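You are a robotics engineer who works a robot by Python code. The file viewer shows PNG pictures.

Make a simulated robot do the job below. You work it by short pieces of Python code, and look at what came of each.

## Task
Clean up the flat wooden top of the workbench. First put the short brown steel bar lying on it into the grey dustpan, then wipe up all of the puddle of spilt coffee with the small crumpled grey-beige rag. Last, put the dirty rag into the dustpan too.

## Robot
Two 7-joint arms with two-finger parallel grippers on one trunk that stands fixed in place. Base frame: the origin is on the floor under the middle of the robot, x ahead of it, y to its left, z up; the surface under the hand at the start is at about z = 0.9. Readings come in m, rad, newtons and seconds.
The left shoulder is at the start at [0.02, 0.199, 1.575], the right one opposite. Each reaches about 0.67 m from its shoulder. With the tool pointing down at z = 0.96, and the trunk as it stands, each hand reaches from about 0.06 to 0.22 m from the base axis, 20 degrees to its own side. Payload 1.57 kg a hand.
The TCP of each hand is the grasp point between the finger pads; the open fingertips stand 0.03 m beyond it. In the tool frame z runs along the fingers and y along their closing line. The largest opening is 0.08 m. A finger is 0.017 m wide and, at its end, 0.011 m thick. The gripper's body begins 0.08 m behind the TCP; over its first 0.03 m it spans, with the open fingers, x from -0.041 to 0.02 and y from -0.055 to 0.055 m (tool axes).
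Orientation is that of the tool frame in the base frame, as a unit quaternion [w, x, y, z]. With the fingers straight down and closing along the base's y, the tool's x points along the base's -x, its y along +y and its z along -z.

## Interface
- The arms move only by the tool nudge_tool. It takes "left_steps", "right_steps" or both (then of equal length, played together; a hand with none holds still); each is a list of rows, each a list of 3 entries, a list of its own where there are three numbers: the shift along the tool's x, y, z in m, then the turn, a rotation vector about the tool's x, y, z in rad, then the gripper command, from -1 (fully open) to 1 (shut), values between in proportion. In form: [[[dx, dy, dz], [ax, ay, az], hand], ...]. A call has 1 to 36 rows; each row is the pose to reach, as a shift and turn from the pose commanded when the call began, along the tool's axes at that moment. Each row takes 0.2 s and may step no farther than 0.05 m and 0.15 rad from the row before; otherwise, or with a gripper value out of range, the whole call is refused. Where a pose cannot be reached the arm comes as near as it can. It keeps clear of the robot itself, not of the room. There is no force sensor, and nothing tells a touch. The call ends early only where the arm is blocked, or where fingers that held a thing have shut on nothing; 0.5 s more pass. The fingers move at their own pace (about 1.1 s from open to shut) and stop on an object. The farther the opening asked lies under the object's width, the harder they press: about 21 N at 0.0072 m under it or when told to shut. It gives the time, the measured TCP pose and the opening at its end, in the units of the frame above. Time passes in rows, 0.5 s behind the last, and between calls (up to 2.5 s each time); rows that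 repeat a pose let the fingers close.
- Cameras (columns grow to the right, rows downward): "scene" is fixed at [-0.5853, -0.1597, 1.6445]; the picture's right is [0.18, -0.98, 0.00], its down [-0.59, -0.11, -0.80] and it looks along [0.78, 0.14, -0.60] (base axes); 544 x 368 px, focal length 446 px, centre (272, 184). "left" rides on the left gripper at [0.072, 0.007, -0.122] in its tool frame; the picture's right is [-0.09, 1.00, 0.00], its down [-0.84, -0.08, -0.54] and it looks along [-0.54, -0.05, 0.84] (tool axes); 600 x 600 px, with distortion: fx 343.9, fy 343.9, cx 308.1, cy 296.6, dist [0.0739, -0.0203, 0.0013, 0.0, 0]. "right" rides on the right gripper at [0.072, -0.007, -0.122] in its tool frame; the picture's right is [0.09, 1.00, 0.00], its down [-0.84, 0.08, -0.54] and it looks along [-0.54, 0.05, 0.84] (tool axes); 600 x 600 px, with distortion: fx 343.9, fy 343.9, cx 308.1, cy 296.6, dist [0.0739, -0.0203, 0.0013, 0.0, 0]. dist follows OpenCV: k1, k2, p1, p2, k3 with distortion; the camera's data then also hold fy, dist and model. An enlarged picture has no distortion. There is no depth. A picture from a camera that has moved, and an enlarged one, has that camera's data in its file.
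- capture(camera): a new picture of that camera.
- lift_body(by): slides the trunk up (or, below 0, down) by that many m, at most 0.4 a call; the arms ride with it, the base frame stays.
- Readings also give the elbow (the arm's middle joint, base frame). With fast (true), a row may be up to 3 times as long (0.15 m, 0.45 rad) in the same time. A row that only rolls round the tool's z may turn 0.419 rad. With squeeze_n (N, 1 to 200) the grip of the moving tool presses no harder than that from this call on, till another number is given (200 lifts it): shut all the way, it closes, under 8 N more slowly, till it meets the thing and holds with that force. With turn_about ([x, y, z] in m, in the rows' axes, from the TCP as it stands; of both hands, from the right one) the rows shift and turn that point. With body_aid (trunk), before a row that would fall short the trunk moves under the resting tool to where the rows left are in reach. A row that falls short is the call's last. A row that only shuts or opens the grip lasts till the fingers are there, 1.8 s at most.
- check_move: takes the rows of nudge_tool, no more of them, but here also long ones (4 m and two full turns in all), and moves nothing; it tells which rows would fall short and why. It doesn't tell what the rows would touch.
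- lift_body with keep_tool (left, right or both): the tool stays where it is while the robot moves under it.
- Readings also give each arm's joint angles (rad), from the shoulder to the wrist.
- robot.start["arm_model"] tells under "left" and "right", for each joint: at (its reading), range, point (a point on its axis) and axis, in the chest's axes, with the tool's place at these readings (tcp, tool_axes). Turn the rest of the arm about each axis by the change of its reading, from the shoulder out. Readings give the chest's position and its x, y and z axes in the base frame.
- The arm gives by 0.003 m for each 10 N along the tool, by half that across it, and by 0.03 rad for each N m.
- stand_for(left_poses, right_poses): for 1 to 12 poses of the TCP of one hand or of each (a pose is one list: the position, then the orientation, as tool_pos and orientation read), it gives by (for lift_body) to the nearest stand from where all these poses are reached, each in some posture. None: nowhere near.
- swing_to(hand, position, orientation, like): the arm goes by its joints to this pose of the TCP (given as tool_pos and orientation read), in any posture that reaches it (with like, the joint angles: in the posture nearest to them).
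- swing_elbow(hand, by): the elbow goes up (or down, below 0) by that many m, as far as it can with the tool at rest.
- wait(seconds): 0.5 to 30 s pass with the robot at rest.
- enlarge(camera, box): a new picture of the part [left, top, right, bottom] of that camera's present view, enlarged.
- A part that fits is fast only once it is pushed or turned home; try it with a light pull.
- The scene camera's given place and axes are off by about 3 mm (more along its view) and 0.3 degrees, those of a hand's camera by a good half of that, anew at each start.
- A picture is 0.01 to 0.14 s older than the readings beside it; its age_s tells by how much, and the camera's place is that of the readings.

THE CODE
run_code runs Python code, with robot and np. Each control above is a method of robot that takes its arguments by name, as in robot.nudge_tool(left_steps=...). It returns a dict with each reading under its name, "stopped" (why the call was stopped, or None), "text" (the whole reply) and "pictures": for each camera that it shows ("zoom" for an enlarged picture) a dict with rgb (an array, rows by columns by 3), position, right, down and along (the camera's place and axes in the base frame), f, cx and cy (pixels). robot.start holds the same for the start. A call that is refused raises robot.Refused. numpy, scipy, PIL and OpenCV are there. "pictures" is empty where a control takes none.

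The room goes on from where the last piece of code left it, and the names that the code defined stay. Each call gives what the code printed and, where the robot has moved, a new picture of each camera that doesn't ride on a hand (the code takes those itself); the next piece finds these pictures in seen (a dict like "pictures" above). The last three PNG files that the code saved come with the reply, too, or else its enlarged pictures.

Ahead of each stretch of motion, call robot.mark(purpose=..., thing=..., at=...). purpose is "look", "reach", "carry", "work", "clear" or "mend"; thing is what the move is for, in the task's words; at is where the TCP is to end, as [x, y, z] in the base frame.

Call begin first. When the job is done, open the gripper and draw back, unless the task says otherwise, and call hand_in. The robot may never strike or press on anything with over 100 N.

Request:
begin()

```text
The code runs in /workdir/runs/start0.
time: 0.0
left_tool_pos: [0.3967, 0.295, 1.284]
left_orientation: [-0.001, 0.0, 1.0, -0.001]
left_finger_gap: 0.08
left_joint angles: [1.04, 0.808, -1.019, 1.306, 1.187, -1.614, 0.389]
left_elbow: [0.1834, 0.3542, 1.4949]
right_tool_pos: [0.2017, -0.2849, 1.2259]
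right_orientation: [0.0, -0.001, 1.0, -0.001]
right_finger_gap: 0.0798
right_joint angles: [-0.25, 1.066, -0.175, 2.264, 0.915, -1.569, 0.672]
right_elbow: [0.0139, -0.4051, 1.4532]
trunk travel left (down, up): [-0.95, 0.29]
chest position: [0.0003, 0.0004, 1.5749]
chest axes: [[1.0, 0.0, 0.0], [0.0, 1.0, 0.0], [0.0, 0.0, 1.0]]
at 0 s; pictures: scene
```

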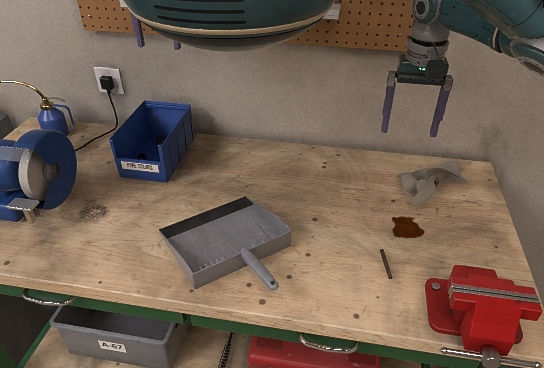

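```python
from PIL import Image
print(robot.start.keys())
print(robot.start['arm_model'])
def sv(p,name):
    Image.fromarray(np.asarray(p['rgb']).astype(np.uint8)).save(name)
def meta(p): return {k:v for k,v in p.items() if k!='rgb'}
S0=robot.start['pictures']['scene']; print(meta(S0))
r=robot.capture(camera='right'); R0=r['pictures']['right']; sv(R0,'r0.png'); print(meta(R0)); print(r['text'])
r=robot.capture(camera='left'); L0=r['pictures']['left']; sv(L0,'l0.png')
r=robot.enlarge(camera='scene',box=[350,140,510,300]); Z0=r['pictures']['zoom']; sv(Z0,'z0.png'); print(meta(Z0),Z0['rgb'].shape)
```

```text
dict_keys(['stopped', 'text', 'time', 'left_tool_pos', 'left_orientation', 'left_finger_gap', 'left_joint angles', 'left_elbow', 'right_tool_pos', 'right_orientation', 'right_finger_gap', 'right_joint angles', 'right_elbow', 'trunk travel left (down, up)', 'chest position', 'chest axes', 'pictures', 'arm_model'])
{'left': {'at': [1.04022, 0.80844, -1.01962, 1.3062, 1.18717, -1.61426, 0.38886], 'range': [[-1.15192, 2.96706], [-0.40143, 2.56563], [-2.56563, 2.56563], [0.03491, 2.51327], [-2.86234, 2.86234], [-2.00713, 2.00713], [-3.00197, 3.00197]], 'point': [[0.02, 0.1378, 0.0], [0.02, 0.1989, 0.0], [0.0627, 0.2508, -0.0251], [0.1833, 0.3565, -0.0799], [0.2583, 0.3521, -0.0866], [0.3971, 0.2952, -0.0801], [0.3971, 0.2952, -0.1351]], 'axis': [[0.0, -1.0, 0.0], [0.506, 0.0, 0.8625], [-0.5956, -0.7232, 0.3495], [-0.1045, -0.3616, -0.9264], [-0.9245, 0.3788, -0.0436], [-0.3791, -0.9253, 0.0], [-0.0001, 0.0, 1.0]], 'slides': [False, False, False, False, False, False, False], 'tcp': [0.3971, 0.2952, -0.2901], 'tool_axes': [[-1.0, 0.0, -0.0001], [0.0, 1.0, 0.0], [0.0001, 0.0, -1.0]]}, 'right': {'at': [-0.25028, 1.06675, -0.17523, 2.26282, 0.91368, -1.56835, 0.6716], 'range':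 [[-1.15192, 2.96706], [-0.40143, 2.56563], [-2.56563, 2.56563], [0.03491, 2.51327], [-2.86234, 2.86234], [-2.00713, 2.00713], [-3.00197, 3.00197]], 'point': [[0.02, -0.1378, 0.0], [0.02, -0.1989, 0.0], [0.0114, -0.2618, -0.0336], [0.0154, -0.4062, -0.1222], [0.0835, -0.3784, -0.1384], [0.2009, -0.2847, -0.1388], [0.2009, -0.2848, -0.1938]], 'axis': [[0.0, -1.0, 0.0], [-0.9689, 0.0, 0.2476], [-0.1196, -0.8756, -0.4679], [0.3824, -0.4756, 0.7922], [0.7817, 0.6236, -0.003], [0.6236, -0.7817, 0.0007], [-0.0001, -0.0009, -1.0]], 'slides': [False, False, False, False, False, False, False], 'tcp': [0.2009, -0.2849, -0.3488], 'tool_axes': [[-1.0, -0.0017, 0.0001], [-0.0017, 1.0, -0.0009], [-0.0001, -0.0009, -1.0]]}}
{'position': array([-0.5853, -0.1597,  1.6445]), 'right': array([ 0.181 , -0.9835,  0.    ]), 'down': array([-0.5948, -0.1095, -0.7964]), 'along': array([ 0.7832,  0.1441, -0.6048]), 'f': 445.8, 'cx': 272.0, 'cy': 184.0, 'age_s': 0.045}
{'position': array([ 0.1298, -0.2895,  1.3486]), 'right': array([-0.0945,  0.9955, -0.0024]), 'down': array([0.8368, 0.0807, 0.5416]), 'along': array([ 0.5393,  0.0492, -0.8407]), 'f': 343.9, 'cx': 308.1, 'cy': 296.6, 'fy': 343.9, 'dist': array([ 0.0739, -0.0203,  0.0013,  0.    ,  0.    ]), 'model': 'radial', 'age_s': 0.042}
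taken
{'position': array([-0.5853, -0.1597,  1.6445]), 'right': array([ 0.181 , -0.9835,  0.    ]), 'down': array([-0.5948, -0.1095, -0.7964]), 'along': array([ 0.7832,  0.1441, -0.6048]), 'f': 1025.3, 'cx': -81.6, 'cy': 101.2, 'age_s': 0.045} (368, 544, 3)
at 0 s; pictures: r0.png, l0.png, z0.png
```

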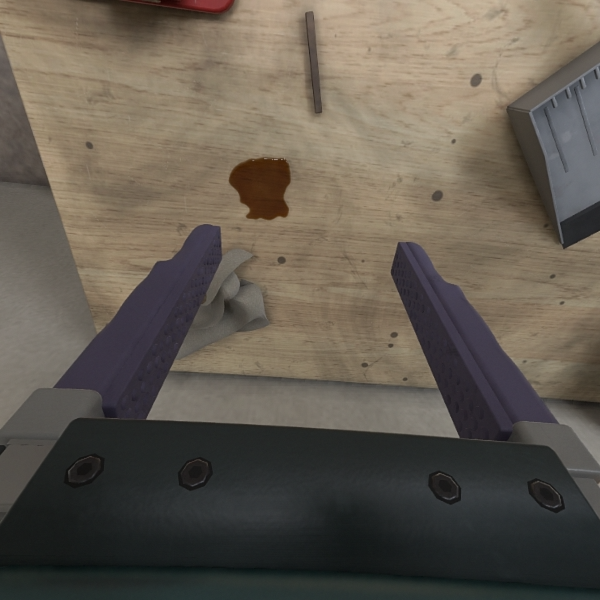

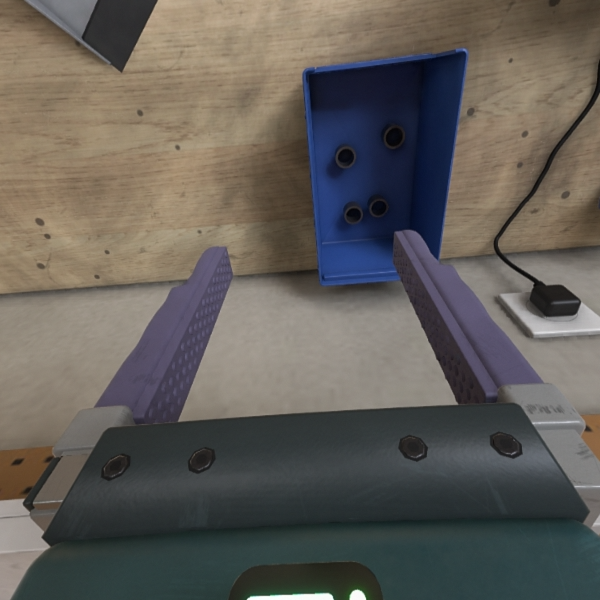

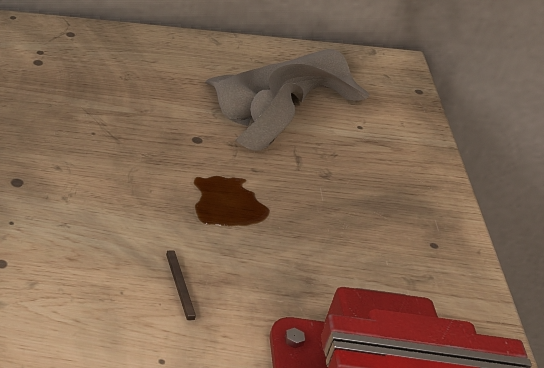

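```python
import cv2
def ray(p,u,v):
    if 'dist' in p and p.get('dist') is not None:
        K=np.array([[p['f'],0,p['cx']],[0,p.get('fy',p['f']),p['cy']],[0,0,1]])
        x,y=cv2.undistortPoints(np.array([[[u,v]]],float),K,np.array(p['dist'],float))[0,0]
    else:
        x=(u-p['cx'])/p['f'];y=(v-p['cy'])/p['f']
    d=np.array(p['along'])+x*np.array(p['right'])+y*np.array(p['down'])
    return np.array(p['position'],float),d/np.linalg.norm(d)
def onz(p,u,v,z):
    o,d=ray(p,u,v);return o+d*(z-o[2])/d[2]
def tri(*obs):
    A=np.zeros((3,3));b=np.zeros(3);rs=[]
    for p,u,v in obs:
        o,d=ray(p,u,v);M=np.eye(3)-np.outer(d,d);A+=M;b+=M@o;rs.append((o,M))
    x=np.linalg.solve(A,b)
    return x.round(4),[round(float(np.linalg.norm(M@(x-o))),4) for o,M in rs]
def proj(p,X):
    d=np.array(X)-p['position'];z=d@p['along'];x=d@p['right']/z;y=d@p['down']/z
    if p.get('dist') is not None:
        k1,k2,p1,p2,k3=p['dist'];r2=x*x+y*y;s=1+k1*r2+k2*r2*r2
        x,y=x*s+2*p1*x*y+p2*(r2+2*x*x),y*s+p1*(r2+2*y*y)+2*p2*x*y
    return np.array([p['cx']+p['f']*x,p['cy']+p.get('fy',p['f'])*y])
def zoom(cam,box,name):
    p=robot.enlarge(camera=cam,box=box)['pictures']['zoom']; sv(p,name); return p
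Zb=zoom('scene',[350,235,440,296],'zb.png')
Rb=zoom('right',[250,0,380,130],'rb.png')
Zr=zoom('scene',[385,152,475,213],'zr.png')
print(meta(Zb),meta(Rb),Rb['rgb'].shape)
print(tri((R0,437,196),(Z0,17,183)), tri((R0,281.5,260),(Z0,197,140)),tri((R0,89,145),(Z0,434,245)),tri((R0,476,80),(Z0,1,264)),tri((R0,394,335),(Z0,38,62)))
```

```text
{'position': array([-0.5853, -0.1597,  1.6445]), 'right': array([ 0.181 , -0.9835,  0.    ]), 'down': array([-0.5948, -0.1095, -0.7964]), 'along': array([ 0.7832,  0.1441, -0.6048]), 'f': 2689.3, 'cx': -470.0, 'cy': -307.7, 'age_s': 0.045} {'position': array([ 0.1298, -0.2895,  1.3486]), 'right': array([-0.0945,  0.9955, -0.0024]), 'down': array([0.8368, 0.0807, 0.5416]), 'along': array([ 0.5393,  0.0492, -0.8407]), 'f': 1614.1, 'cx': 268.3, 'cy': 1354.9, 'age_s': 0.042} (600, 600, 3)
(array([ 0.2464, -0.1148,  0.9063]), [0.0002, 0.0002]) (array([ 0.3544, -0.3074,  0.9078]), [0.0, 0.0]) (array([ 0.2289, -0.5364,  0.9068]), [0.0001, 0.0001]) (array([ 0.1242, -0.1121,  0.9066]), [0.0003, 0.0003]) (array([ 0.4725, -0.1172,  0.9094]), [0.0006, 0.0006])
at 0 s; pictures: zb.png, rb.png, zr.png
```

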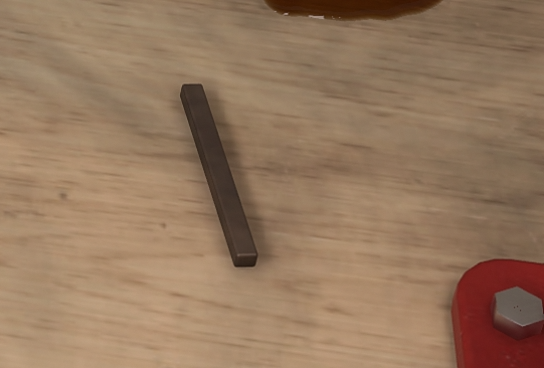

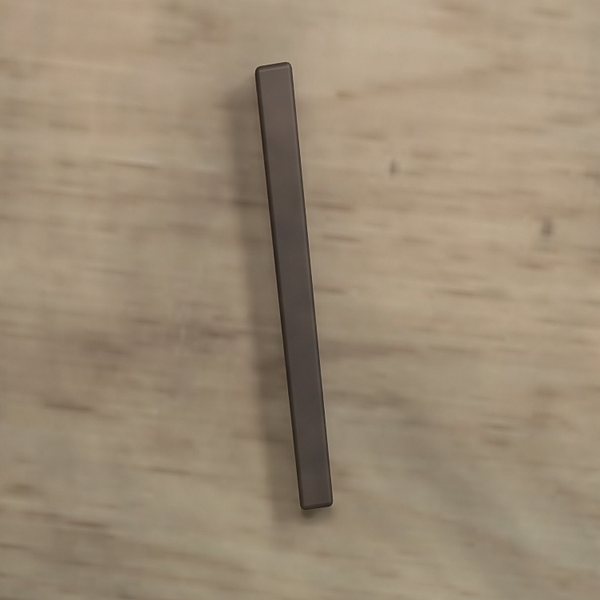

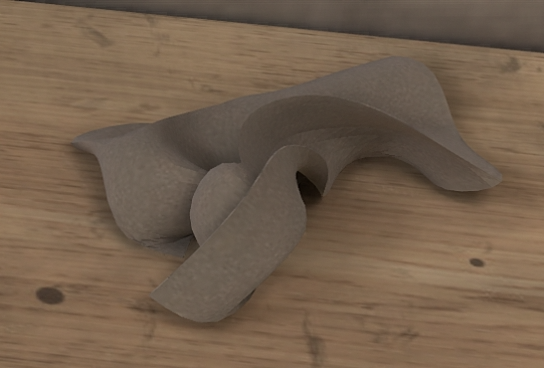

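```python
print('bar near top',tri((Rb,273,67),(Zb,245,255)),'far top',tri((Rb,317,505),(Zb,192.5,85)))
print('spots',tri((Rb,546,229),(Zb,63,196)),tri((Rb,393,167),(Zb,163,226)))
for z in(0.906,0.912):
    print([onz(Rb,*q,z).round(4) for q in[(256,68),(290,64),(302,507),(332,504)]])
print('end',onz(Zb,245,266,0.906),onz(Zb,235,266,0.906),onz(Zb,255,265,0.906))
Zd=zoom('scene',[150,190,310,298],'zd.png')
Rd=zoom('right',[400,40,600,260],'rd.png')
Rr=zoom('right',[160,230,300,370],'rr.png')
```

```text
bar near top (array([ 0.0857, -0.2933,  0.9121]), [0.0004, 0.0004]) far top (array([ 0.1669, -0.2754,  0.9125]), [0.0002, 0.0002])
spots (array([ 0.1078, -0.2297,  0.906 ]), [0.0002, 0.0002]) (array([ 0.0999, -0.2655,  0.9059]), [0.0002, 0.0002])
[array([ 0.0856, -0.2974,  0.906 ]), array([ 0.0842, -0.2902,  0.906 ]), array([ 0.1682, -0.2786,  0.906 ]), array([ 0.1669, -0.2714,  0.906 ])]
[array([ 0.0862, -0.2973,  0.912 ]), array([ 0.0848, -0.2902,  0.912 ]), array([ 0.1677, -0.2788,  0.912 ]), array([ 0.1664, -0.2717,  0.912 ])]
end [ 0.08622427 -0.29386552  0.906     ] [ 0.08558268 -0.29037929  0.906     ] [ 0.08733383 -0.29736556  0.906     ]
at 0 s; pictures: zd.png, rd.png, rr.png
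```

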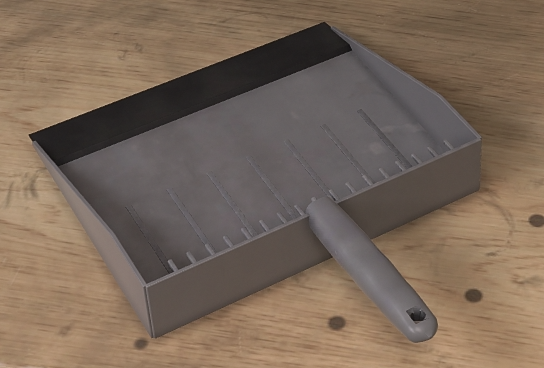

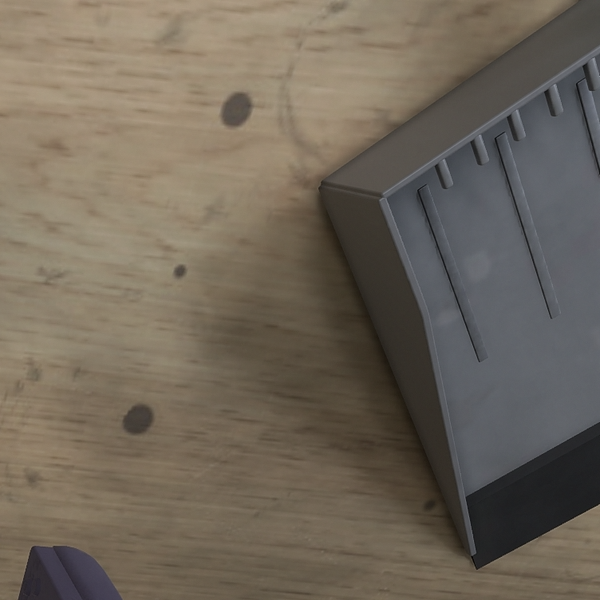

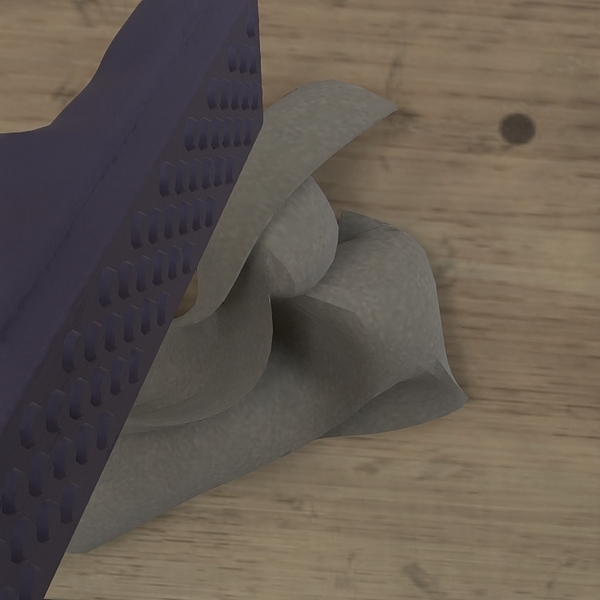

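```python
T=0.906
print('pan back right top',tri((Rd,384,198),(Zd,481,138)),'bottom',tri((Rd,321,187),(Zd,479,189)),'lip R',tri((Rd,476,569),(Zd,326,22)))
print('lip L',tri((L0,122,72),(Zd,29,135)),onz(Zd,29,135,T),'back L bottom',onz(Zd,153,338,T),'top',onz(Zd,147,286,0.956))
print('handle end',onz(Zd,425,335,0.955))
print('rag corner1',tri((Rr,399,111),(Zr,150,294)),'corner2',tri((Rr,468,401),(Zr,70,142)),'corner3',onz(Zr,502,178,0.915), 'corner4',tri((Rr,343,212),(Zr,140,243)))
print('puddle',[onz(R0,*q,T).round(3)[:2] for q in[(229,180),(245,160),(287,158),(291,175),(288,212),(270,219),(247,217),(240,198)]])
print('vise',[onz(Z0,*q,z).round(3) for q,z in[((272,322),T),((337,288),1.0),((432,298),1.0)]], onz(R0,235,5,T))
print('table corner',onz(Z0,423,51,T),onz(Z0,530,360,T),onz(S0,190,133,T),onz(S0,190,314,T),onz(S0,450,357,T))
from scipy.spatial.transform import Rotation as Rot
def Rq(q): return Rot.from_quat([q[1],q[2],q[3],q[0]])
def qR(R): q=R.as_quat();return [q[3],q[0],q[1],q[2]]
DOWN=Rot.from_matrix(np.diag([-1,1,-1.]))
def ori(yaw,tilt=0): # yaw about base z (deg); tilt: fingers lean toward hand's forward
    return Rot.from_euler('z',yaw,degrees=True)*Rot.from_euler('y',-tilt,degrees=True)*DOWN
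def pose(p,R): return [float(v) for v in list(p)+qR(R)]
print(robot.stand_for(right_poses=[pose([0.126,-0.284,0.937],ori(12))]))
print(robot.stand_for(right_poses=[pose([0.126,-0.284,0.937],ori(12)),pose([0.18,0.0,0.95],ori(30)),pose([0.42,-0.37,0.94],ori(0)),pose([0.25,-0.34,0.94],ori(0))]))
```

```text
pan back right top (array([ 0.1463, -0.0694,  0.9546]), [0.0004, 0.0004]) bottom (array([ 0.1469, -0.0693,  0.9065]), [0.0002, 0.0002]) lip R (array([0.3025, 0.0734, 0.9082]), [0.0003, 0.0003])
lip L (array([0.2338, 0.1829, 0.9233]), [0.114, 0.114]) [0.14250387 0.25272204 0.906     ] back L bottom [-0.01580639  0.10864335  0.906     ] top [-0.0177083   0.10628331  0.956     ]
handle end [-0.02320614 -0.06225612  0.955     ]
rag corner1 (array([ 0.3444, -0.3455,  0.9221]), [0.0009, 0.0009]) corner2 (array([ 0.4682, -0.3197,  0.9094]), [0.0002, 0.0002]) corner3 [ 0.46716786 -0.50964588  0.915     ] corner4 (array([ 0.3876, -0.3548,  0.9161]), [0.009, 0.009])
puddle [array([ 0.251, -0.378]), array([ 0.226, -0.358]), array([ 0.218, -0.308]), array([ 0.237, -0.302]), array([ 0.284, -0.302]), array([ 0.296, -0.326]), array([ 0.296, -0.356]), array([ 0.272, -0.365])]
vise [array([ 0.097, -0.368,  0.906]), array([ 0.058, -0.398,  1.   ]), array([ 0.061, -0.474,  1.   ])] [ 0.08687293 -0.36548258  0.906     ]
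table corner [ 0.59122205 -0.59638172  0.906     ] [ 0.09382266 -0.59062197  0.906     ] [0.59061736 0.32554616 0.906     ] [-0.07670517  0.09887125  0.906     ] [-0.08051298 -0.39493176  0.906     ]
{'stopped': None, 'text': 'by: -0.1', 'by': -0.1, 'pictures': {}}
{'stopped': None, 'text': 'by: None', 'by': None, 'pictures': {}}
at 0 s; pictures: scene
```

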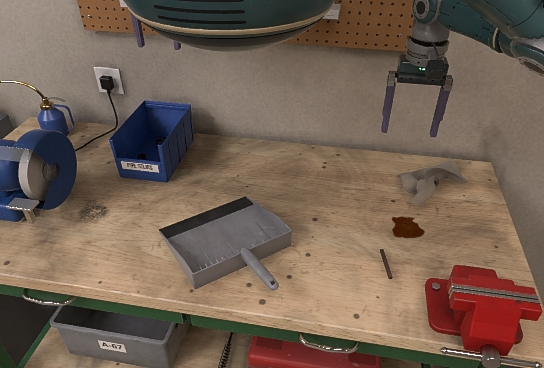

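```python
def sf(*ps): return robot.stand_for(right_poses=list(ps))['by']
def lean(yaw,tilt,dirdeg):
    # fingers lean toward base direction dirdeg
    ax=np.array([np.sin(np.radians(dirdeg)),-np.cos(np.radians(dirdeg)),0])
    return Rot.from_rotvec(ax*np.radians(tilt))*ori(yaw)
print(lean(0,20,0).as_matrix()[:,2],ori(0,20).as_matrix()[:,2])
bar=pose([0.126,-0.284,0.937],ori(12))
for t in (0,10,15,20,30):
    rg=pose([0.42,-0.38,0.94],lean(0,t,-20))
    print('rag tilt',t,sf(rg),sf(rg,bar),sf(rg,pose([0.17,0.03,0.945],ori(42))),sf(rg,pose([0.135,0.08,0.98],ori(42))),sf(rg,pose([0.135,0.08,1.05],ori(42))))
for y in (12,42,70,90,130):
    print('pan yaw',y,sf(pose([0.17,0.03,0.945],ori(y))),sf(pose([0.135,0.08,0.97],ori(y))),sf(pose([0.17,0.03,0.945],ori(y)),pose([0.17,-0.05,1.02],ori(y)),bar))
print('wipe',sf(pose([0.33,-0.39,0.94],ori(0))),sf(pose([0.26,-0.34,0.94],ori(0))))
print('bin',tri((L0,305,70),(S0,163,145)),tri((L0,466,50),(S0,111,139)),tri((L0,321,284),(S0,190,104)))
Zv=zoom('scene',[410,250,544,368],'zv.png')
Zt=zoom('scene',[90,0,350,190],'zt.png')
```

```text
[ 0.34202014  0.         -0.93969262] [ 0.34202014  0.         -0.93969262]
rag tilt 0 -0.4 None None None None
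rag tilt 10 -0.4 None None None None
rag tilt 15 -0.4 None None None None
rag tilt 20 -0.4 -0.2 -0.2 None None
rag tilt 30 -0.3 -0.2 -0.2 None None
pan yaw 12 -0.2 None -0.1
pan yaw 42 -0.2 -0.1 -0.1
pan yaw 70 -0.2 -0.1 -0.1
pan yaw 90 -0.2 -0.1 -0.1
pan yaw 130 -0.2 -0.1 -0.1
wipe -0.4 -0.2
bin (array([0.3255, 0.2977, 1.0273]), [0.0032, 0.0032]) (array([0.325 , 0.4391, 1.031 ]), [0.0015, 0.0015]) (array([0.548 , 0.2978, 1.0326]), [0.0016, 0.0016])
at 0 s; pictures: scene, zv.png, zt.png
```

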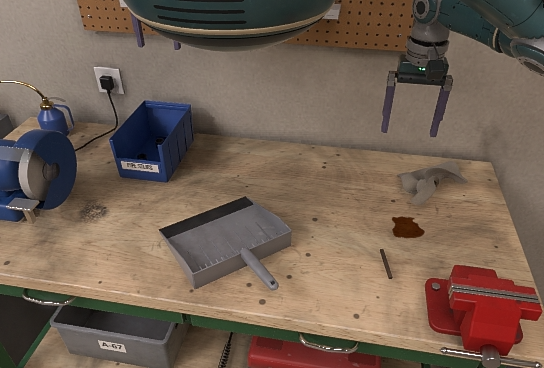

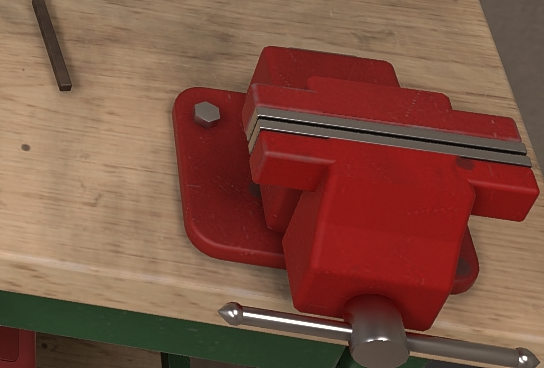

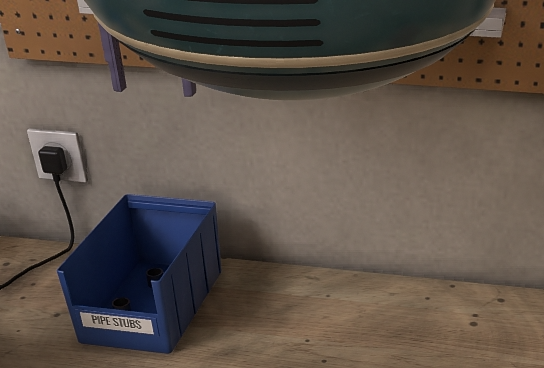

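```python
from scipy.optimize import least_squares
from scipy.spatial.transform import Slerp
from scipy.interpolate import PchipInterpolator
AM=robot.start['arm_model']
def fk(q,h='right'):
    m=AM[h];R=np.eye(3);t=np.zeros(3);pts=[]
    for i in range(7):
        p=np.array(m['point'][i]);a=np.array(m['axis'][i]);a=a/np.linalg.norm(a)
        pts.append(R@p+t)
        Ri=Rot.from_rotvec(a*(q[i]-m['at'][i])).as_matrix()
        t=t+R@(p-Ri@p);R=R@Ri
    return R@np.array(m['tcp'])+t,R@np.array(m['tool_axes']).T,pts
def ik(p,R,cz,q0=None,h='right'):
    m=AM[h];q0=np.array(m['at'] if q0 is None else q0);lo,hi=np.array(m['range']).T
    def f(q):
        x,Rm,_=fk(q,h)
        return np.r_[x+[0,0,cz]-p,0.3*(Rot.from_matrix(Rm)*R.inv()).as_rotvec(),0.002*(q-q0)]
    s=least_squares(f,np.clip(q0,lo+1e-3,hi-1e-3),bounds=(lo,hi))
    return s.x.round(2),round(np.linalg.norm(s.fun[:6]),4),(fk(s.x,h)[2][3]+[0,0,cz]).round(3)
for cz in(1.45,1.425,1.40,1.375):
    print(cz)
    print(' bar',ik([0.126,-0.284,0.937],ori(12),cz))
    print(' pan',ik([0.17,0.02,0.945],ori(42),cz))
    print(' pan2',ik([0.135,0.08,0.96],ori(42),cz))
for cz in(1.375,1.325,1.275,1.25):
    print(cz)
    for t in(0,10,20):print(' rag',t,ik([0.42,-0.39,0.94],lean(0,t,-20),cz),ik([0.42,-0.39,1.02],lean(0,t,-20),cz)[1])
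    print(' wipe',ik([0.33,-0.39,0.94],ori(0),cz),ik([0.18,-0.3,0.94],ori(0),cz))
ST=dict(robot.start)
CMD={'p':np.array(ST['right_tool_pos']),'R':Rq(ST['right_orientation']),'g':-1.0}
def gcmd(gap): return float(np.clip(1-2*gap/0.08,-1,1))
def torows(seq):
    p0,R0_=CMD['p'],CMD['R']
    return [[R0_.inv().apply(np.array(p)-p0).tolist(),(R0_.inv()*R).as_rotvec().tolist(),float(g)] for p,R,g in seq]
def path(wps,step=0.03,astep=0.10,ease=True,n=None):
    # wps: (p,R,g); smooth path from the commanded pose
    W=[(CMD['p'],CMD['R'],CMD['g'])]+[(np.array(p,float),R,g) for p,R,g in wps]
    s=[0]
    for a,b in zip(W,W[1:]): s.append(s[-1]+max(np.linalg.norm(b[0]-a[0])/step,(a[1].inv()*b[1]).magnitude()/astep,1e-3))
    s=np.array(s);P=PchipInterpolator(s,np.array([w[0] for w in W]));SL=Slerp(s,Rot.concatenate([w[1] for w in W]))
    n=n or int(np.ceil(s[-1]))+(2 if ease else 0)
    w=np.ones(n)
    if ease:
        k=np.arange(n);w=np.minimum(1,np.minimum((k+1)/2.5,(n-k)/3.0))
    u=np.clip(np.cumsum(w)/w.sum()*s[-1],0,s[-1])
    return [(P(x),SL(x),float(np.interp(x,s,[w_[2] for w_ in W]))) for x in u]
def show(r):
    global ST
    ST=r
    print('t',r['time'],'stopped',r['stopped'],'| pos',r['right_tool_pos'],'q',r['right_orientation'],'gap',r['right_finger_gap'],'| J',r['right_joint angles'],'elbow',r['right_elbow'],'chest',r['chest position'],'left',r['left_tool_pos'])
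def go(seq,**kw):
    r=robot.nudge_tool(right_steps=torows(seq),**kw)
    CMD.update(p=np.array(seq[-1][0],float),R=seq[-1][1],g=seq[-1][2]);show(r)
    e=np.array(r['right_tool_pos'])-CMD['p'];print('err',e.round(4),(Rq(r['right_orientation'])*CMD['R'].inv()).as_rotvec().round(3))
    if r['stopped']: print(r['text'])
    return r
def sync():
    CMD.update(p=np.array(ST['right_tool_pos']),R=Rq(ST['right_orientation']))
def chk(seq): print(robot.check_move(right_steps=torows(seq))['text'])
for z in (1.0,1.03,1.06): print('vise jaw L',z,onz(Zv,255,84,z).round(3),onz(Zv,266,47,z-0.04).round(3))
```

```text
1.45
 bar (array([-0.41,  0.83, -0.49,  1.77,  0.51, -1.  ,  0.37]), np.float64(0.0), array([-0.027, -0.368,  1.285]))
 pan (array([ 0.16, -0.03, -1.13,  1.31,  0.14, -1.41,  0.37]), np.float64(0.0001), array([ 0.07 , -0.169,  1.216]))
 pan2 (array([ 0.14, -0.22, -1.22,  1.18,  0.06, -1.44,  0.49]), np.float64(0.0001), array([ 0.061, -0.122,  1.226]))
1.425
 bar (array([-0.47,  0.9 , -0.45,  1.91,  0.53, -1.06,  0.42]), np.float64(0.0), array([-0.029, -0.38 ,  1.274]))
 pan (array([ 0.17,  0.01, -1.14,  1.46,  0.16, -1.52,  0.39]), np.float64(0.0001), array([ 0.072, -0.176,  1.191]))
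 pan2 (array([ 0.15, -0.19, -1.24,  1.33,  0.08, -1.56,  0.51]), np.float64(0.0001), array([ 0.063, -0.128,  1.199]))
1.4
 bar (array([-0.52,  0.97, -0.39,  2.03,  0.55, -1.12,  0.47]), np.float64(0.0), array([-0.03 , -0.391,  1.264]))
 pan (array([ 0.19,  0.03, -1.15,  1.58,  0.19, -1.63,  0.42]), np.float64(0.0), array([ 0.076, -0.181,  1.167]))
 pan2 (array([ 0.17, -0.18, -1.26,  1.45,  0.11, -1.67,  0.54]), np.float64(0.0001), array([ 0.068, -0.132,  1.174]))
1.375
 bar (array([-0.58,  1.04, -0.33,  2.15,  0.59, -1.16,  0.51]), np.float64(0.0), array([-0.029, -0.402,  1.255]))
 pan (array([ 0.22,  0.04, -1.16,  1.69,  0.22, -1.74,  0.46]), np.float64(0.0), array([ 0.082, -0.184,  1.143]))
 pan2 (array([ 0.2 , -0.17, -1.28,  1.56,  0.15, -1.78,  0.57]), np.float64(0.0001), array([ 0.074, -0.133,  1.15 ]))
1.375
 rag 0 (array([ 0.94,  0.45, -0.48,  0.23,  0.7 , -1.13, -0.36]), np.float64(0.0291), array([ 0.212, -0.291,  1.264])) 0.0029
 rag 10 (array([ 0.89,  0.45, -0.45,  0.27,  0.69, -0.98, -0.35]), np.float64(0.0032), array([ 0.206, -0.293,  1.254])) 0.0001
 rag 20 (array([ 0.56,  0.6 , -0.46,  0.84,  0.67, -0.96, -0.06]), np.float64(0.0002), array([ 0.148, -0.325,  1.215])) 0.0001
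 wipe (array([ 0.44,  0.72, -0.4 ,  1.01,  0.83, -1.34, -0.1 ]), np.float64(0.0001), array([ 0.122, -0.349,  1.217])) (array([-0.35,  0.96, -0.3 ,  1.99,  0.72, -1.28,  0.54]), np.float64(0.0), array([-0.006, -0.39 ,  1.232]))
1.325
 rag 0 (array([ 1.04,  0.47, -0.48,  0.24,  0.67, -1.27, -0.36]), np.float64(0.0114), array([ 0.221, -0.296,  1.235])) 0.0003
 rag 10 (array([ 0.74,  0.62, -0.46,  0.8 ,  0.72, -1.28, -0.14]), np.float64(0.0002), array([ 0.174, -0.328,  1.192])) 0.0001
 rag 20 (array([ 0.52,  0.71, -0.42,  1.13,  0.68, -1.16,  0.04]), np.float64(0.0001), array([ 0.134, -0.347,  1.173])) 0.0001
 wipe (array([ 0.42,  0.83, -0.36,  1.25,  0.88, -1.51, -0.01]), np.float64(0.0001), array([ 0.111, -0.368,  1.18 ])) (array([-0.44,  1.07, -0.15,  2.19,  0.83, -1.39,  0.61]), np.float64(0.0), array([-0.006, -0.407,  1.208]))
1.275
 rag 0 (array([ 1.05,  0.54, -0.49,  0.46,  0.69, -1.48, -0.29]), np.float64(0.0005), array([ 0.215, -0.312,  1.191])) 0.0002
 rag 10 (array([ 0.74,  0.7 , -0.43,  1.03,  0.75, -1.47, -0.06]), np.float64(0.0001), array([ 0.166, -0.345,  1.151])) 0.0001
 rag 20 (array([ 0.53,  0.79, -0.39,  1.31,  0.72, -1.33,  0.09]), np.float64(0.0001), array([ 0.13 , -0.362,  1.137])) 0.0001
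 wipe (array([ 0.44,  0.91, -0.32,  1.41,  0.95, -1.66,  0.06]), np.float64(0.0001), array([ 0.108, -0.382,  1.146])) (array([-0.52,  1.09,  0.1 ,  2.35,  0.96, -1.55,  0.63]), np.float64(0.0), array([-0.011, -0.413,  1.169]))
1.25
 rag 0 (array([ 1.04,  0.59, -0.49,  0.62,  0.71, -1.59, -0.23]), np.float64(0.0003), array([ 0.208, -0.322,  1.165])) 0.0002
 rag 10 (array([ 0.76,  0.73, -0.42,  1.1 ,  0.77, -1.55, -0.04]), np.float64(0.0001), array([ 0.165, -0.351,  1.133])) 0.0001
 rag 20 (array([ 0.56,  0.82, -0.37,  1.38,  0.74, -1.41,  0.1 ]), np.float64(0.0001), array([ 0.131, -0.368,  1.119])) 0.0001
 wipe (array([ 0.46,  0.94, -0.3 ,  1.46,  0.98, -1.73,  0.09]), np.float64(0.0001), array([ 0.109, -0.387,  1.129])) (array([-0.52,  1.06,  0.22,  2.41,  1.02, -1.67,  0.62]), np.float64(0.0), array([-0.012, -0.411,  1.141]))
vise jaw L 1.0 [ 0.027 -0.389  1.   ] [ 0.099 -0.415  0.96 ]
vise jaw L 1.03 [-0.002 -0.378  1.03 ] [ 0.069 -0.404  0.99 ]
vise jaw L 1.06 [-0.03  -0.368  1.06 ] [ 0.039 -0.392  1.02 ]
at 0 s; pictures: none, as the robot has not moved
```

```python
robot.mark(purpose='reach',thing='short brown steel bar',at=[0.126,-0.284,0.937])
r=robot.lift_body(by=-0.195);show(r);sync()
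R1=robot.capture(camera='right')['pictures']['right'];sv(R1,'r1.png');print(meta(R1))
```

```text
t 3.0 stopped None | pos [0.2019, -0.2847, 1.0319] q [0.0, -0.001, 1.0, -0.001] gap 0.0798 | J [-0.248, 1.066, -0.176, 2.262, 0.913, -1.569, 0.672] elbow [0.0143, -0.406, 1.2584] chest [-0.0007, 0.0011, 1.3797] left [0.3976, 0.2952, 1.0902]
{'position': array([ 0.1285, -0.29  ,  1.1537]), 'right': array([-0.0933,  0.9957, -0.0023]), 'down': array([0.8365, 0.0796, 0.5423]), 'along': array([ 0.5401,  0.0487, -0.8402]), 'f': 343.9, 'cx': 308.1, 'cy': 296.6, 'fy': 343.9, 'dist': array([ 0.0739, -0.0203,  0.0013,  0.    ,  0.    ]), 'model': 'radial', 'age_s': 0.025}
at 3 s; pictures: scene, r1.png
```

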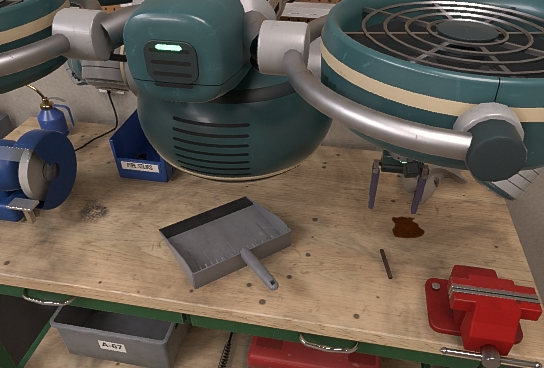

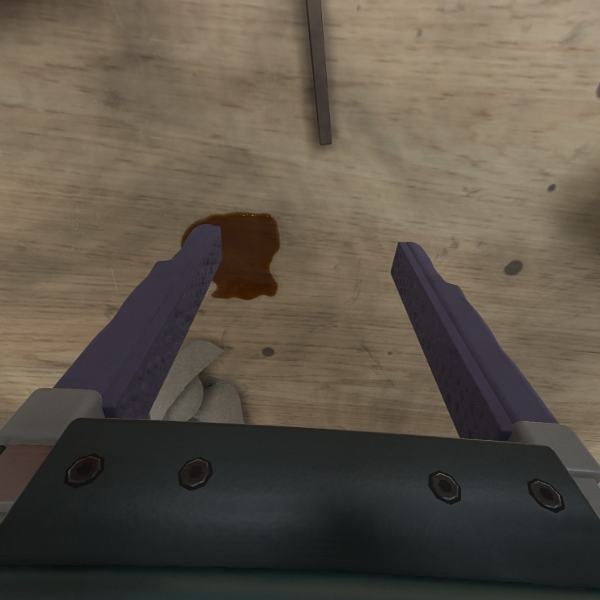

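```python
def blob(p,u,v,r=12):
    g=cv2.cvtColor(np.asarray(p['rgb']).astype(np.uint8),cv2.COLOR_RGB2GRAY).astype(float)
    u,v=int(round(u)),int(round(v));w=g[v-r:v+r+1,u-r:u+r+1];th=(np.median(w)+w[r-1:r+2,r-1:r+2].mean())/2
    n,l=cv2.connectedComponents((w<th).astype(np.uint8));m=l==l[r,r];ys,xs=np.nonzero(m)
    return (p,u-r+xs.mean(),v-r+ys.mean())
for a,b,c in [((437,196),(513,268),(17,183)),((281.5,260),(268,352),(197,140)),((454,141),(551.5,187.5),(11,223))]:
    A,B,C=blob(R0,*a),blob(R1,*b,16),blob(Z0,*c)
    print(tri(A,B),tri(B,C),tri(A,C))
print('bar far end',onz(R1,325,143,0.912),onz(R1,314,1,0.912))
# fingertips as seen
Rt=Rq(ST['right_orientation']);pt=np.array(ST['right_tool_pos'])
for s in(-1,1):
    print([proj(R1,pt+Rt.apply([x,s*0.04,0.03])).round(1) for x in(0.0085,-0.0085)])
```

```text
(array([ 0.2466, -0.1137,  0.9024]), [0.0001, 0.0001]) (array([ 0.2458, -0.115 ,  0.9063]), [0.0013, 0.0013]) (array([ 0.2458, -0.1149,  0.9073]), [0.0007, 0.0007])
(array([ 0.3577, -0.3083,  0.9014]), [0.0002, 0.0002]) (array([ 0.348 , -0.307 ,  0.9125]), [0.0008, 0.0008]) (array([ 0.3546, -0.3075,  0.9077]), [0.0003, 0.0003])
numpy/_core/fromnumeric.py:3860: RuntimeWarning: Mean of empty slice.
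  return _methods._mean(a, axis=axis, dtype=dtype,
numpy/_core/_methods.py:144: RuntimeWarning: invalid value encountered in scalar divide
  ret = ret.dtype.type(ret / rcount)
code8:4: RuntimeWarning: Mean of empty slice.
  u,v=int(round(u)),int(round(v));w=g[v-r:v+r+1,u-r:u+r+1];th=(np.median(w)+w[r-1:r+2,r-1:r+2].mean())/2

Python died in this piece (out of memory, or a crash in a library). The names are as they were before it; the robot is as its last call left it.
at 3 s; pictures: none, as the robot has not moved
```

```python
def gray(p): return cv2.cvtColor(np.asarray(p['rgb']).astype(np.uint8),cv2.COLOR_RGB2GRAY)
def ortho(p,z,xr,yr,res=0.0007):
    xs=np.arange(xr[1],xr[0],-res);ys=np.arange(yr[1],yr[0],-res)
    X,Y=np.meshgrid(xs,ys,indexing='ij');uv=proj(p,np.stack([X,Y,np.full_like(X,z)],-1))
    return cv2.remap(np.asarray(p['rgb']).astype(np.uint8),uv[0].astype(np.float32),uv[1].astype(np.float32),cv2.INTER_CUBIC),xs,ys
def match(pa,pb,c,z=0.905,h=0.018,s=0.008,res=0.0004):
    A,_,_=ortho(pa,z,(c[0]-h,c[0]+h),(c[1]-h,c[1]+h),res);B,_,_=ortho(pb,z,(c[0]-h-s,c[0]+h+s),(c[1]-h-s,c[1]+h+s),res)
    def hp(I):
        I=cv2.cvtColor(I,cv2.COLOR_RGB2GRAY).astype(np.float32);return cv2.GaussianBlur(I,(0,0),2)-cv2.GaussianBlur(I,(0,0),12)
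    M=cv2.matchTemplate(hp(B),hp(A),cv2.TM_CCOEFF_NORMED);_,mx,_,l=cv2.minMaxLoc(M)
    d=np.array([s-l[1]*res,s-l[0]*res])
    return mx,proj(pa,[c[0],c[1],z]),proj(pb,[c[0]+d[0],c[1]+d[1],z])
for c in[(0.246,-0.115),(0.12,-0.23),(0.185,-0.12),(0.13,-0.14),(0.15,-0.44),(0.2,-0.46),(0.354,-0.307),(0.14,-0.35),(0.27,-0.25),(0.19,-0.19)]:
    m,a,b=match(R0,R1,c);print(c,round(m,2),tri((R0,*a),(R1,*b)))
print('bar far end',onz(R1,325,143,0.912),onz(R1,314,1,0.912))
Rt=Rq(ST['right_orientation']);pt=np.array(ST['right_tool_pos'])
for s in(-1,1):
    print([proj(R1,pt+Rt.apply([x,s*0.04,0.03])).round(1) for x in(0.0085,-0.0085)])
Zf=zoom('scene',[360,170,440,224],'zf.png')
for s in(-1,1):
    print([proj(Zf,pt+Rt.apply([x,s*y,0.03])).round(1) for x,y in((0.0085,0.04),(0.0085,0.051))])
Rf=zoom('right',[170,130,450,410],'rf.png')
for s in(-1,1):
    print([proj(Rf,pt+Rt.apply([x,s*0.04,0.03])).round(1) for x in(0.0085,-0.0085)])
```

```text
(0.246, -0.115) 0.98 (array([ 0.2463, -0.1141,  0.903 ]), [0.0002, 0.0002])
(0.12, -0.23) 0.89 (array([ 0.1198, -0.2301,  0.9055]), [0.0002, 0.0002])
(0.185, -0.12) 0.97 (array([ 0.185 , -0.1194,  0.9035]), [0.0001, 0.0001])
(0.13, -0.14) 0.47 (array([ 0.1298, -0.1341,  0.8874]), [0.0002, 0.0002])
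(0.15, -0.44) 0.87 (array([ 0.1499, -0.4416,  0.9002]), [0.0003, 0.0003])
(0.2, -0.46) 0.84 (array([ 0.2007, -0.4623,  0.8991]), [0.0002, 0.0002])
(0.354, -0.307) 0.98 (array([ 0.3554, -0.3071,  0.9021]), [0.0, 0.0])
(0.14, -0.35) 0.9 (array([ 0.1396, -0.3502,  0.9038]), [0.0004, 0.0004])
(0.27, -0.25) 0.91 (array([ 0.2713, -0.2494,  0.9007]), [0.0002, 0.0002])
(0.19, -0.19) 0.93 (array([ 0.1903, -0.1891,  0.9014]), [0.0002, 0.0002])
bar far end [ 0.16575325 -0.27614438  0.912     ] [ 0.09959578 -0.29014614  0.912     ]
[array([221.3, 230.6]), array([223. , 263.2])]
[array([390.6, 245.2]), array([383. , 276.2])]
[array([344.8, 302.6]), array([380.1, 306.6])]
[array([ 91.9, 273.9]), array([ 57.6, 270. ])]
[array([108.9, 213.9]), array([112.2, 283.9])]
[array([473.7, 245.1]), array([457.7, 311.9])]
at 3 s; pictures: zf.png, rf.png
```

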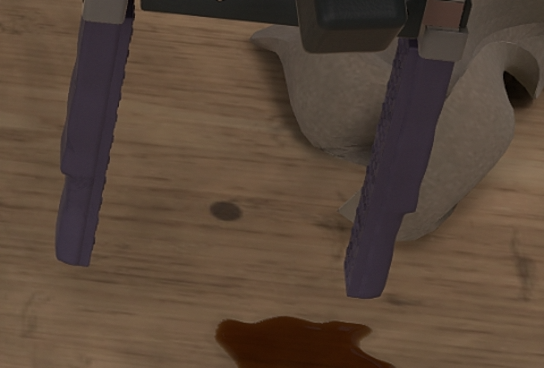

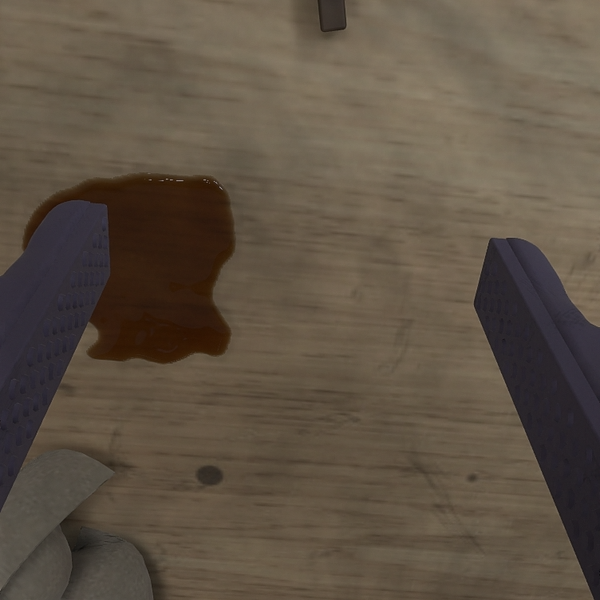

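```python
print(tri((Rf,106,205),(Zf,347,295)),pt+Rt.apply([0.0085,-0.04,0.03]))
print(tri((Rf,491,238),(Zf,90,265)),pt+Rt.apply([0.0085,0.04,0.03]))
robot.mark(purpose='reach',thing='short brown steel bar',at=[0.125,-0.285,0.933])
sq=path([([0.14,-0.285,0.995],ori(10),gcmd(0.04)),([0.125,-0.285,0.958],ori(12.3),gcmd(0.03))],step=0.025)
chk(sq);go(sq)
R2=robot.capture(camera='right')['pictures']['right'];sv(R2,'r2.png')
Zf=zoom('scene',[345,232,425,286],'zf.png')
```

```text
(array([ 0.1885, -0.3237,  1.0092]), [0.0001, 0.0001]) [ 0.19348008 -0.32477684  1.00198008]
(array([ 0.1884, -0.2434,  1.0092]), [0.0003, 0.0003]) [ 0.19332008 -0.24477716  1.00182008]
every row is in reach
t 4.9 stopped None | pos [0.123, -0.2853, 0.9573] q [0.001, -0.106, 0.994, 0.001] gap 0.0315 | J [-0.67, 1.058, -0.215, 2.222, 0.613, -1.192, 0.506] elbow [-0.0359, -0.4041, 1.2686] chest [-0.0007, 0.0011, 1.3797] left [0.3978, 0.2953, 1.0897]
err [-0.002  -0.0003 -0.0007] [ 0.002 -0.002 -0.002]
at 5 s; pictures: scene, r2.png, zf.png
```

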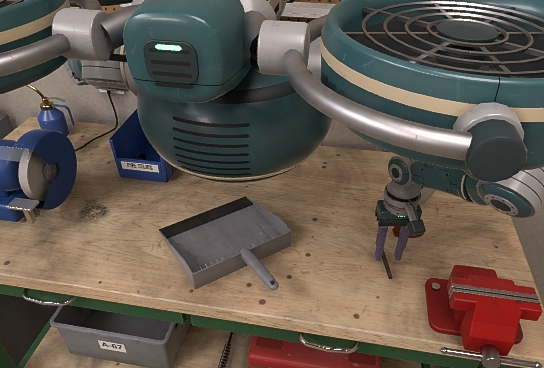

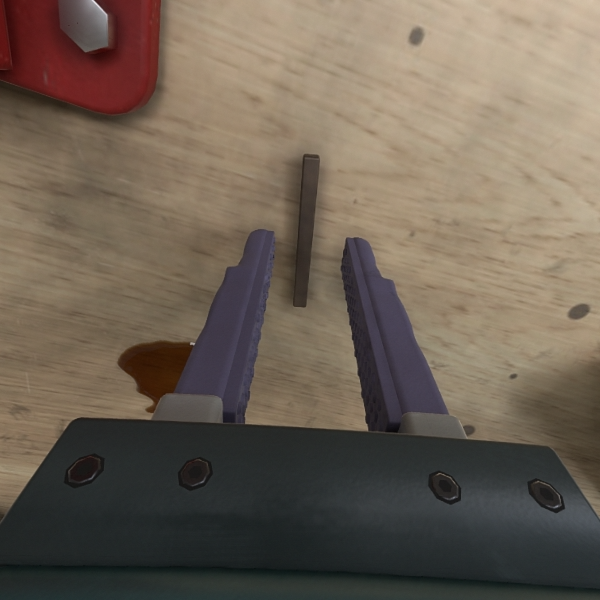

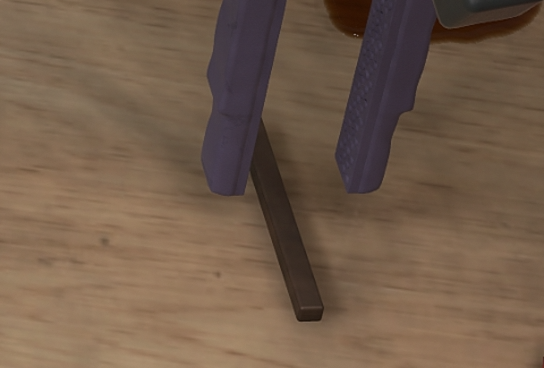

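```python
Rf=zoom('right',[215,135,405,325],'rf.png')
S2=seen['scene']
for c in[(0.246,-0.115),(0.11,-0.23),(0.056,-0.255),(0.14,-0.35),(0.15,-0.4),(0.19,-0.19),(0.09,-0.34)]:
    m,a,b=match(R0,R2,c,z=0.902);m2,a2,b2=match(R1,R2,c,z=0.902);print(c,round(m,2),tri((R0,*a),(R2,*b)),round(m2,2),tri((R1,*a2),(R2,*b2)))
print('tipR',tri((R2,273.5,231),(Zf,349,191)),'tipL',tri((R2,347,237),(Zf,245,194)))
print('bar top near',tri((R2,311.5,157),(Zf,310,308)),'bottom',tri((R2,311.5,154),(Zf,310,320)))
print('bar far',tri((R2,300,305),(R1,325,143)))
```

```text
(0.246, -0.115) 0.46 (array([ 0.2457, -0.1147,  0.9021]), [0.0004, 0.0004]) 0.44 (array([ 0.2461, -0.1144,  0.9015]), [0.0002, 0.0002])
(0.11, -0.23) 0.68 (array([ 0.11  , -0.2301,  0.9032]), [0.0, 0.0]) 0.17 (array([ 0.1103, -0.2308,  0.9045]), [0.0003, 0.0003])
(0.056, -0.255) 0.3 (array([ 0.0591, -0.2564,  0.9222]), [0.0003, 0.0003]) 1.0 (array([ 0.0631, -0.2575,  0.9294]), [0.0015, 0.0015])
(0.14, -0.35) 0.87 (array([ 0.1399, -0.35  ,  0.903 ]), [0.0002, 0.0002]) 0.88 (array([ 0.1399, -0.3493,  0.9047]), [0.0, 0.0])
(0.15, -0.4) 0.94 (array([ 0.1499, -0.3998,  0.903 ]), [0.0001, 0.0001]) 0.94 (array([ 0.1498, -0.3989,  0.9046]), [0.0001, 0.0001])
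(0.19, -0.19) 0.18 (array([ 0.1894, -0.1898,  0.9038]), [0.0007, 0.0007]) 0.14 (array([ 0.1892, -0.1903,  0.9043]), [0.0007, 0.0007])
(0.09, -0.34) 0.29 (array([ 0.0922, -0.3335,  0.9211]), [0.0043, 0.0043]) 0.47 (array([ 0.0886, -0.34  ,  0.8933]), [0.0017, 0.0017])
tipR (array([ 0.1136, -0.3023,  0.9373]), [0.0005, 0.0005]) tipL (array([ 0.1073, -0.2702,  0.9361]), [0.0006, 0.0006])
bar top near (array([ 0.0844, -0.2936,  0.9134]), [0.0008, 0.0008]) bottom (array([ 0.0839, -0.294 ,  0.9087]), [0.0005, 0.0005])
bar far (array([ 0.1661, -0.2758,  0.9094]), [0.0002, 0.0002])
at 5 s; pictures: rf.png
```

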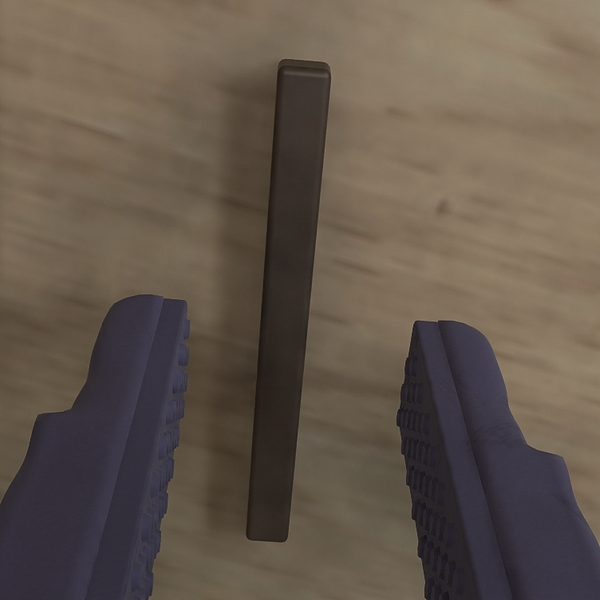

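```python
robot.mark(purpose='reach',thing='short brown steel bar',at=[0.126,-0.2863,0.9315])
G=np.array([0.126,-0.2863,0.9315])
sq=path([(G,ori(12.3),gcmd(0.024))],n=4)
sq+=[(G,ori(12.3),gcmd(0.024)),(G,ori(12.3),1.0)]
go(sq,squeeze_n=20)
R3=robot.capture(camera='right')['pictures']['right'];sv(R3,'r3.png')
Zf=zoom('scene',[345,232,425,286],'zf.png')
```

```text
t 6.9 stopped None | pos [0.1255, -0.2873, 0.9309] q [0.001, -0.106, 0.994, 0.001] gap 0.007 | J [-0.586, 0.977, -0.298, 2.091, 0.574, -1.154, 0.438] elbow [-0.0401, -0.3936, 1.248] chest [-0.0007, 0.0011, 1.3797] left [0.3968, 0.2956, 1.0889]
err [-0.0005 -0.001  -0.0006] [ 0.002 -0.002 -0.002]
at 7 s; pictures: scene, r3.png, zf.png
```

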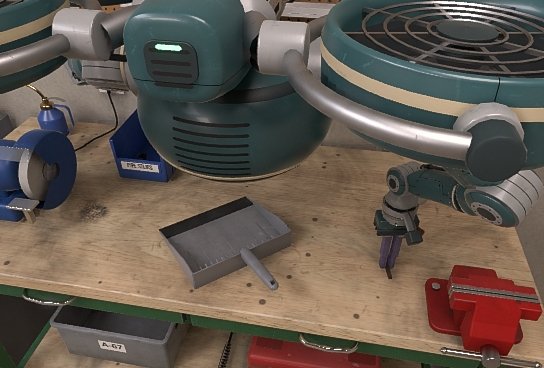

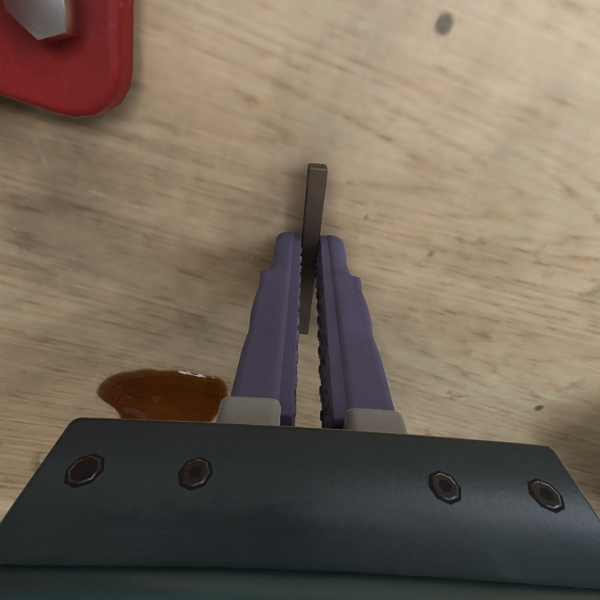

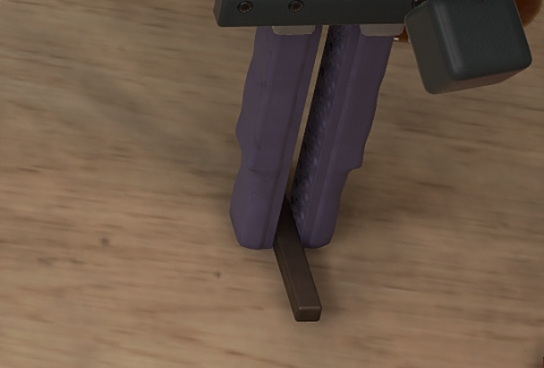

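```python
T=0.901
PO=np.array([0.1465,-0.069]);PU=np.array([0.737,0.676]);PV=np.array([-0.676,0.737])
def pan(u,v,z): return np.r_[PO+u*PU+v*PV,z]
def inpan(X): d=np.array(X)[:2]-PO;return np.array([d@PU,d@PV,X[2]]).round(3)
print([inpan(onz(Rd,*q,0.909)) for q in[(423,187),(482,360),(501,136),(556,317),(470,495),(476,569)]])
P=pan(0.09,0.046,0.937);print(P)
sq=path([([0.130,-0.280,0.972],ori(12.3),1),([0.165,-0.20,1.008],ori(20),1),([0.198,-0.06,1.012],ori(36),1),(P+[0.002,-0.003,0.058],ori(42.5),1),(P,ori(42.5),1)],step=0.03)
print(len(sq));chk(sq)
for s in sq: print(inpan(s[0]))
```

```text
[array([0.024, 0.031, 0.909]), array([0.108, 0.031, 0.909]), array([0.025, 0.061, 0.909]), array([0.109, 0.061, 0.909]), array([0.169, 0.008, 0.909]), array([ 0.21 , -0.001,  0.909])]
[0.181734 0.025742 0.937   ]
17
right hand would fall short: row 11, 12, 13, 14, 15, 16, 17 (row 11: the arm would meet the robot's body; short by 0.03 m and 0.052 rad; another posture of the arm reaches the last pose; with body_aid the robot looks for a place from which the rows are in reach)
[-0.161 -0.146  0.944]
[-0.157 -0.145  0.967]
[-0.145 -0.141  0.983]
[-0.121 -0.131  0.997]
[-0.092 -0.118  1.005]
[-0.067 -0.105  1.008]
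[-0.043 -0.091  1.01 ]
[-0.019 -0.077  1.011]
[ 0.005 -0.061  1.011]
[ 0.028 -0.044  1.012]
[ 0.047 -0.025  1.012]
[0.067 0.003 1.009]
[0.083 0.03  1.003]
[0.09  0.043 0.994]
[0.09  0.045 0.972]
[0.09  0.046 0.949]
[0.09  0.046 0.937]
at 7 s; pictures: scene
```

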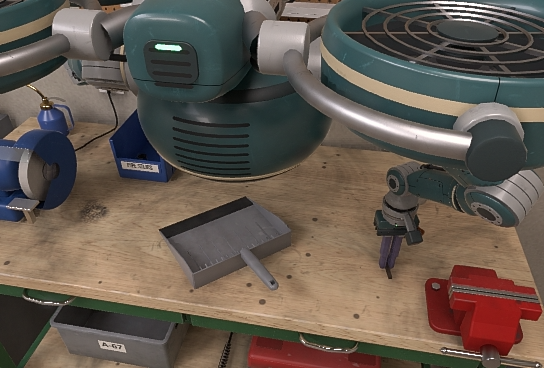

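```python
for uc,zc,uf in[(0.12,1.0,0.10),(0.14,0.995,0.095),(0.17,0.985,0.095)]:
    P=pan(uf,0.046,0.937)
    sq=path([([0.130,-0.280,0.965],ori(12.3),1),([0.185,-0.19,zc],ori(20),1),(pan(uc-0.02,-0.04,zc),ori(38),1),(pan(uc,0.03,zc-0.005),ori(42.5),1),(pan(uf+0.005,0.046,0.958),ori(42.5),1),(P,ori(42.5),1)],step=0.03)
    print(uc,len(sq));chk(sq)
```

```text
0.12 18
every row is in reach
0.14 19
every row is in reach
0.17 20
every row is in reach
at 7 s; pictures: scene
```

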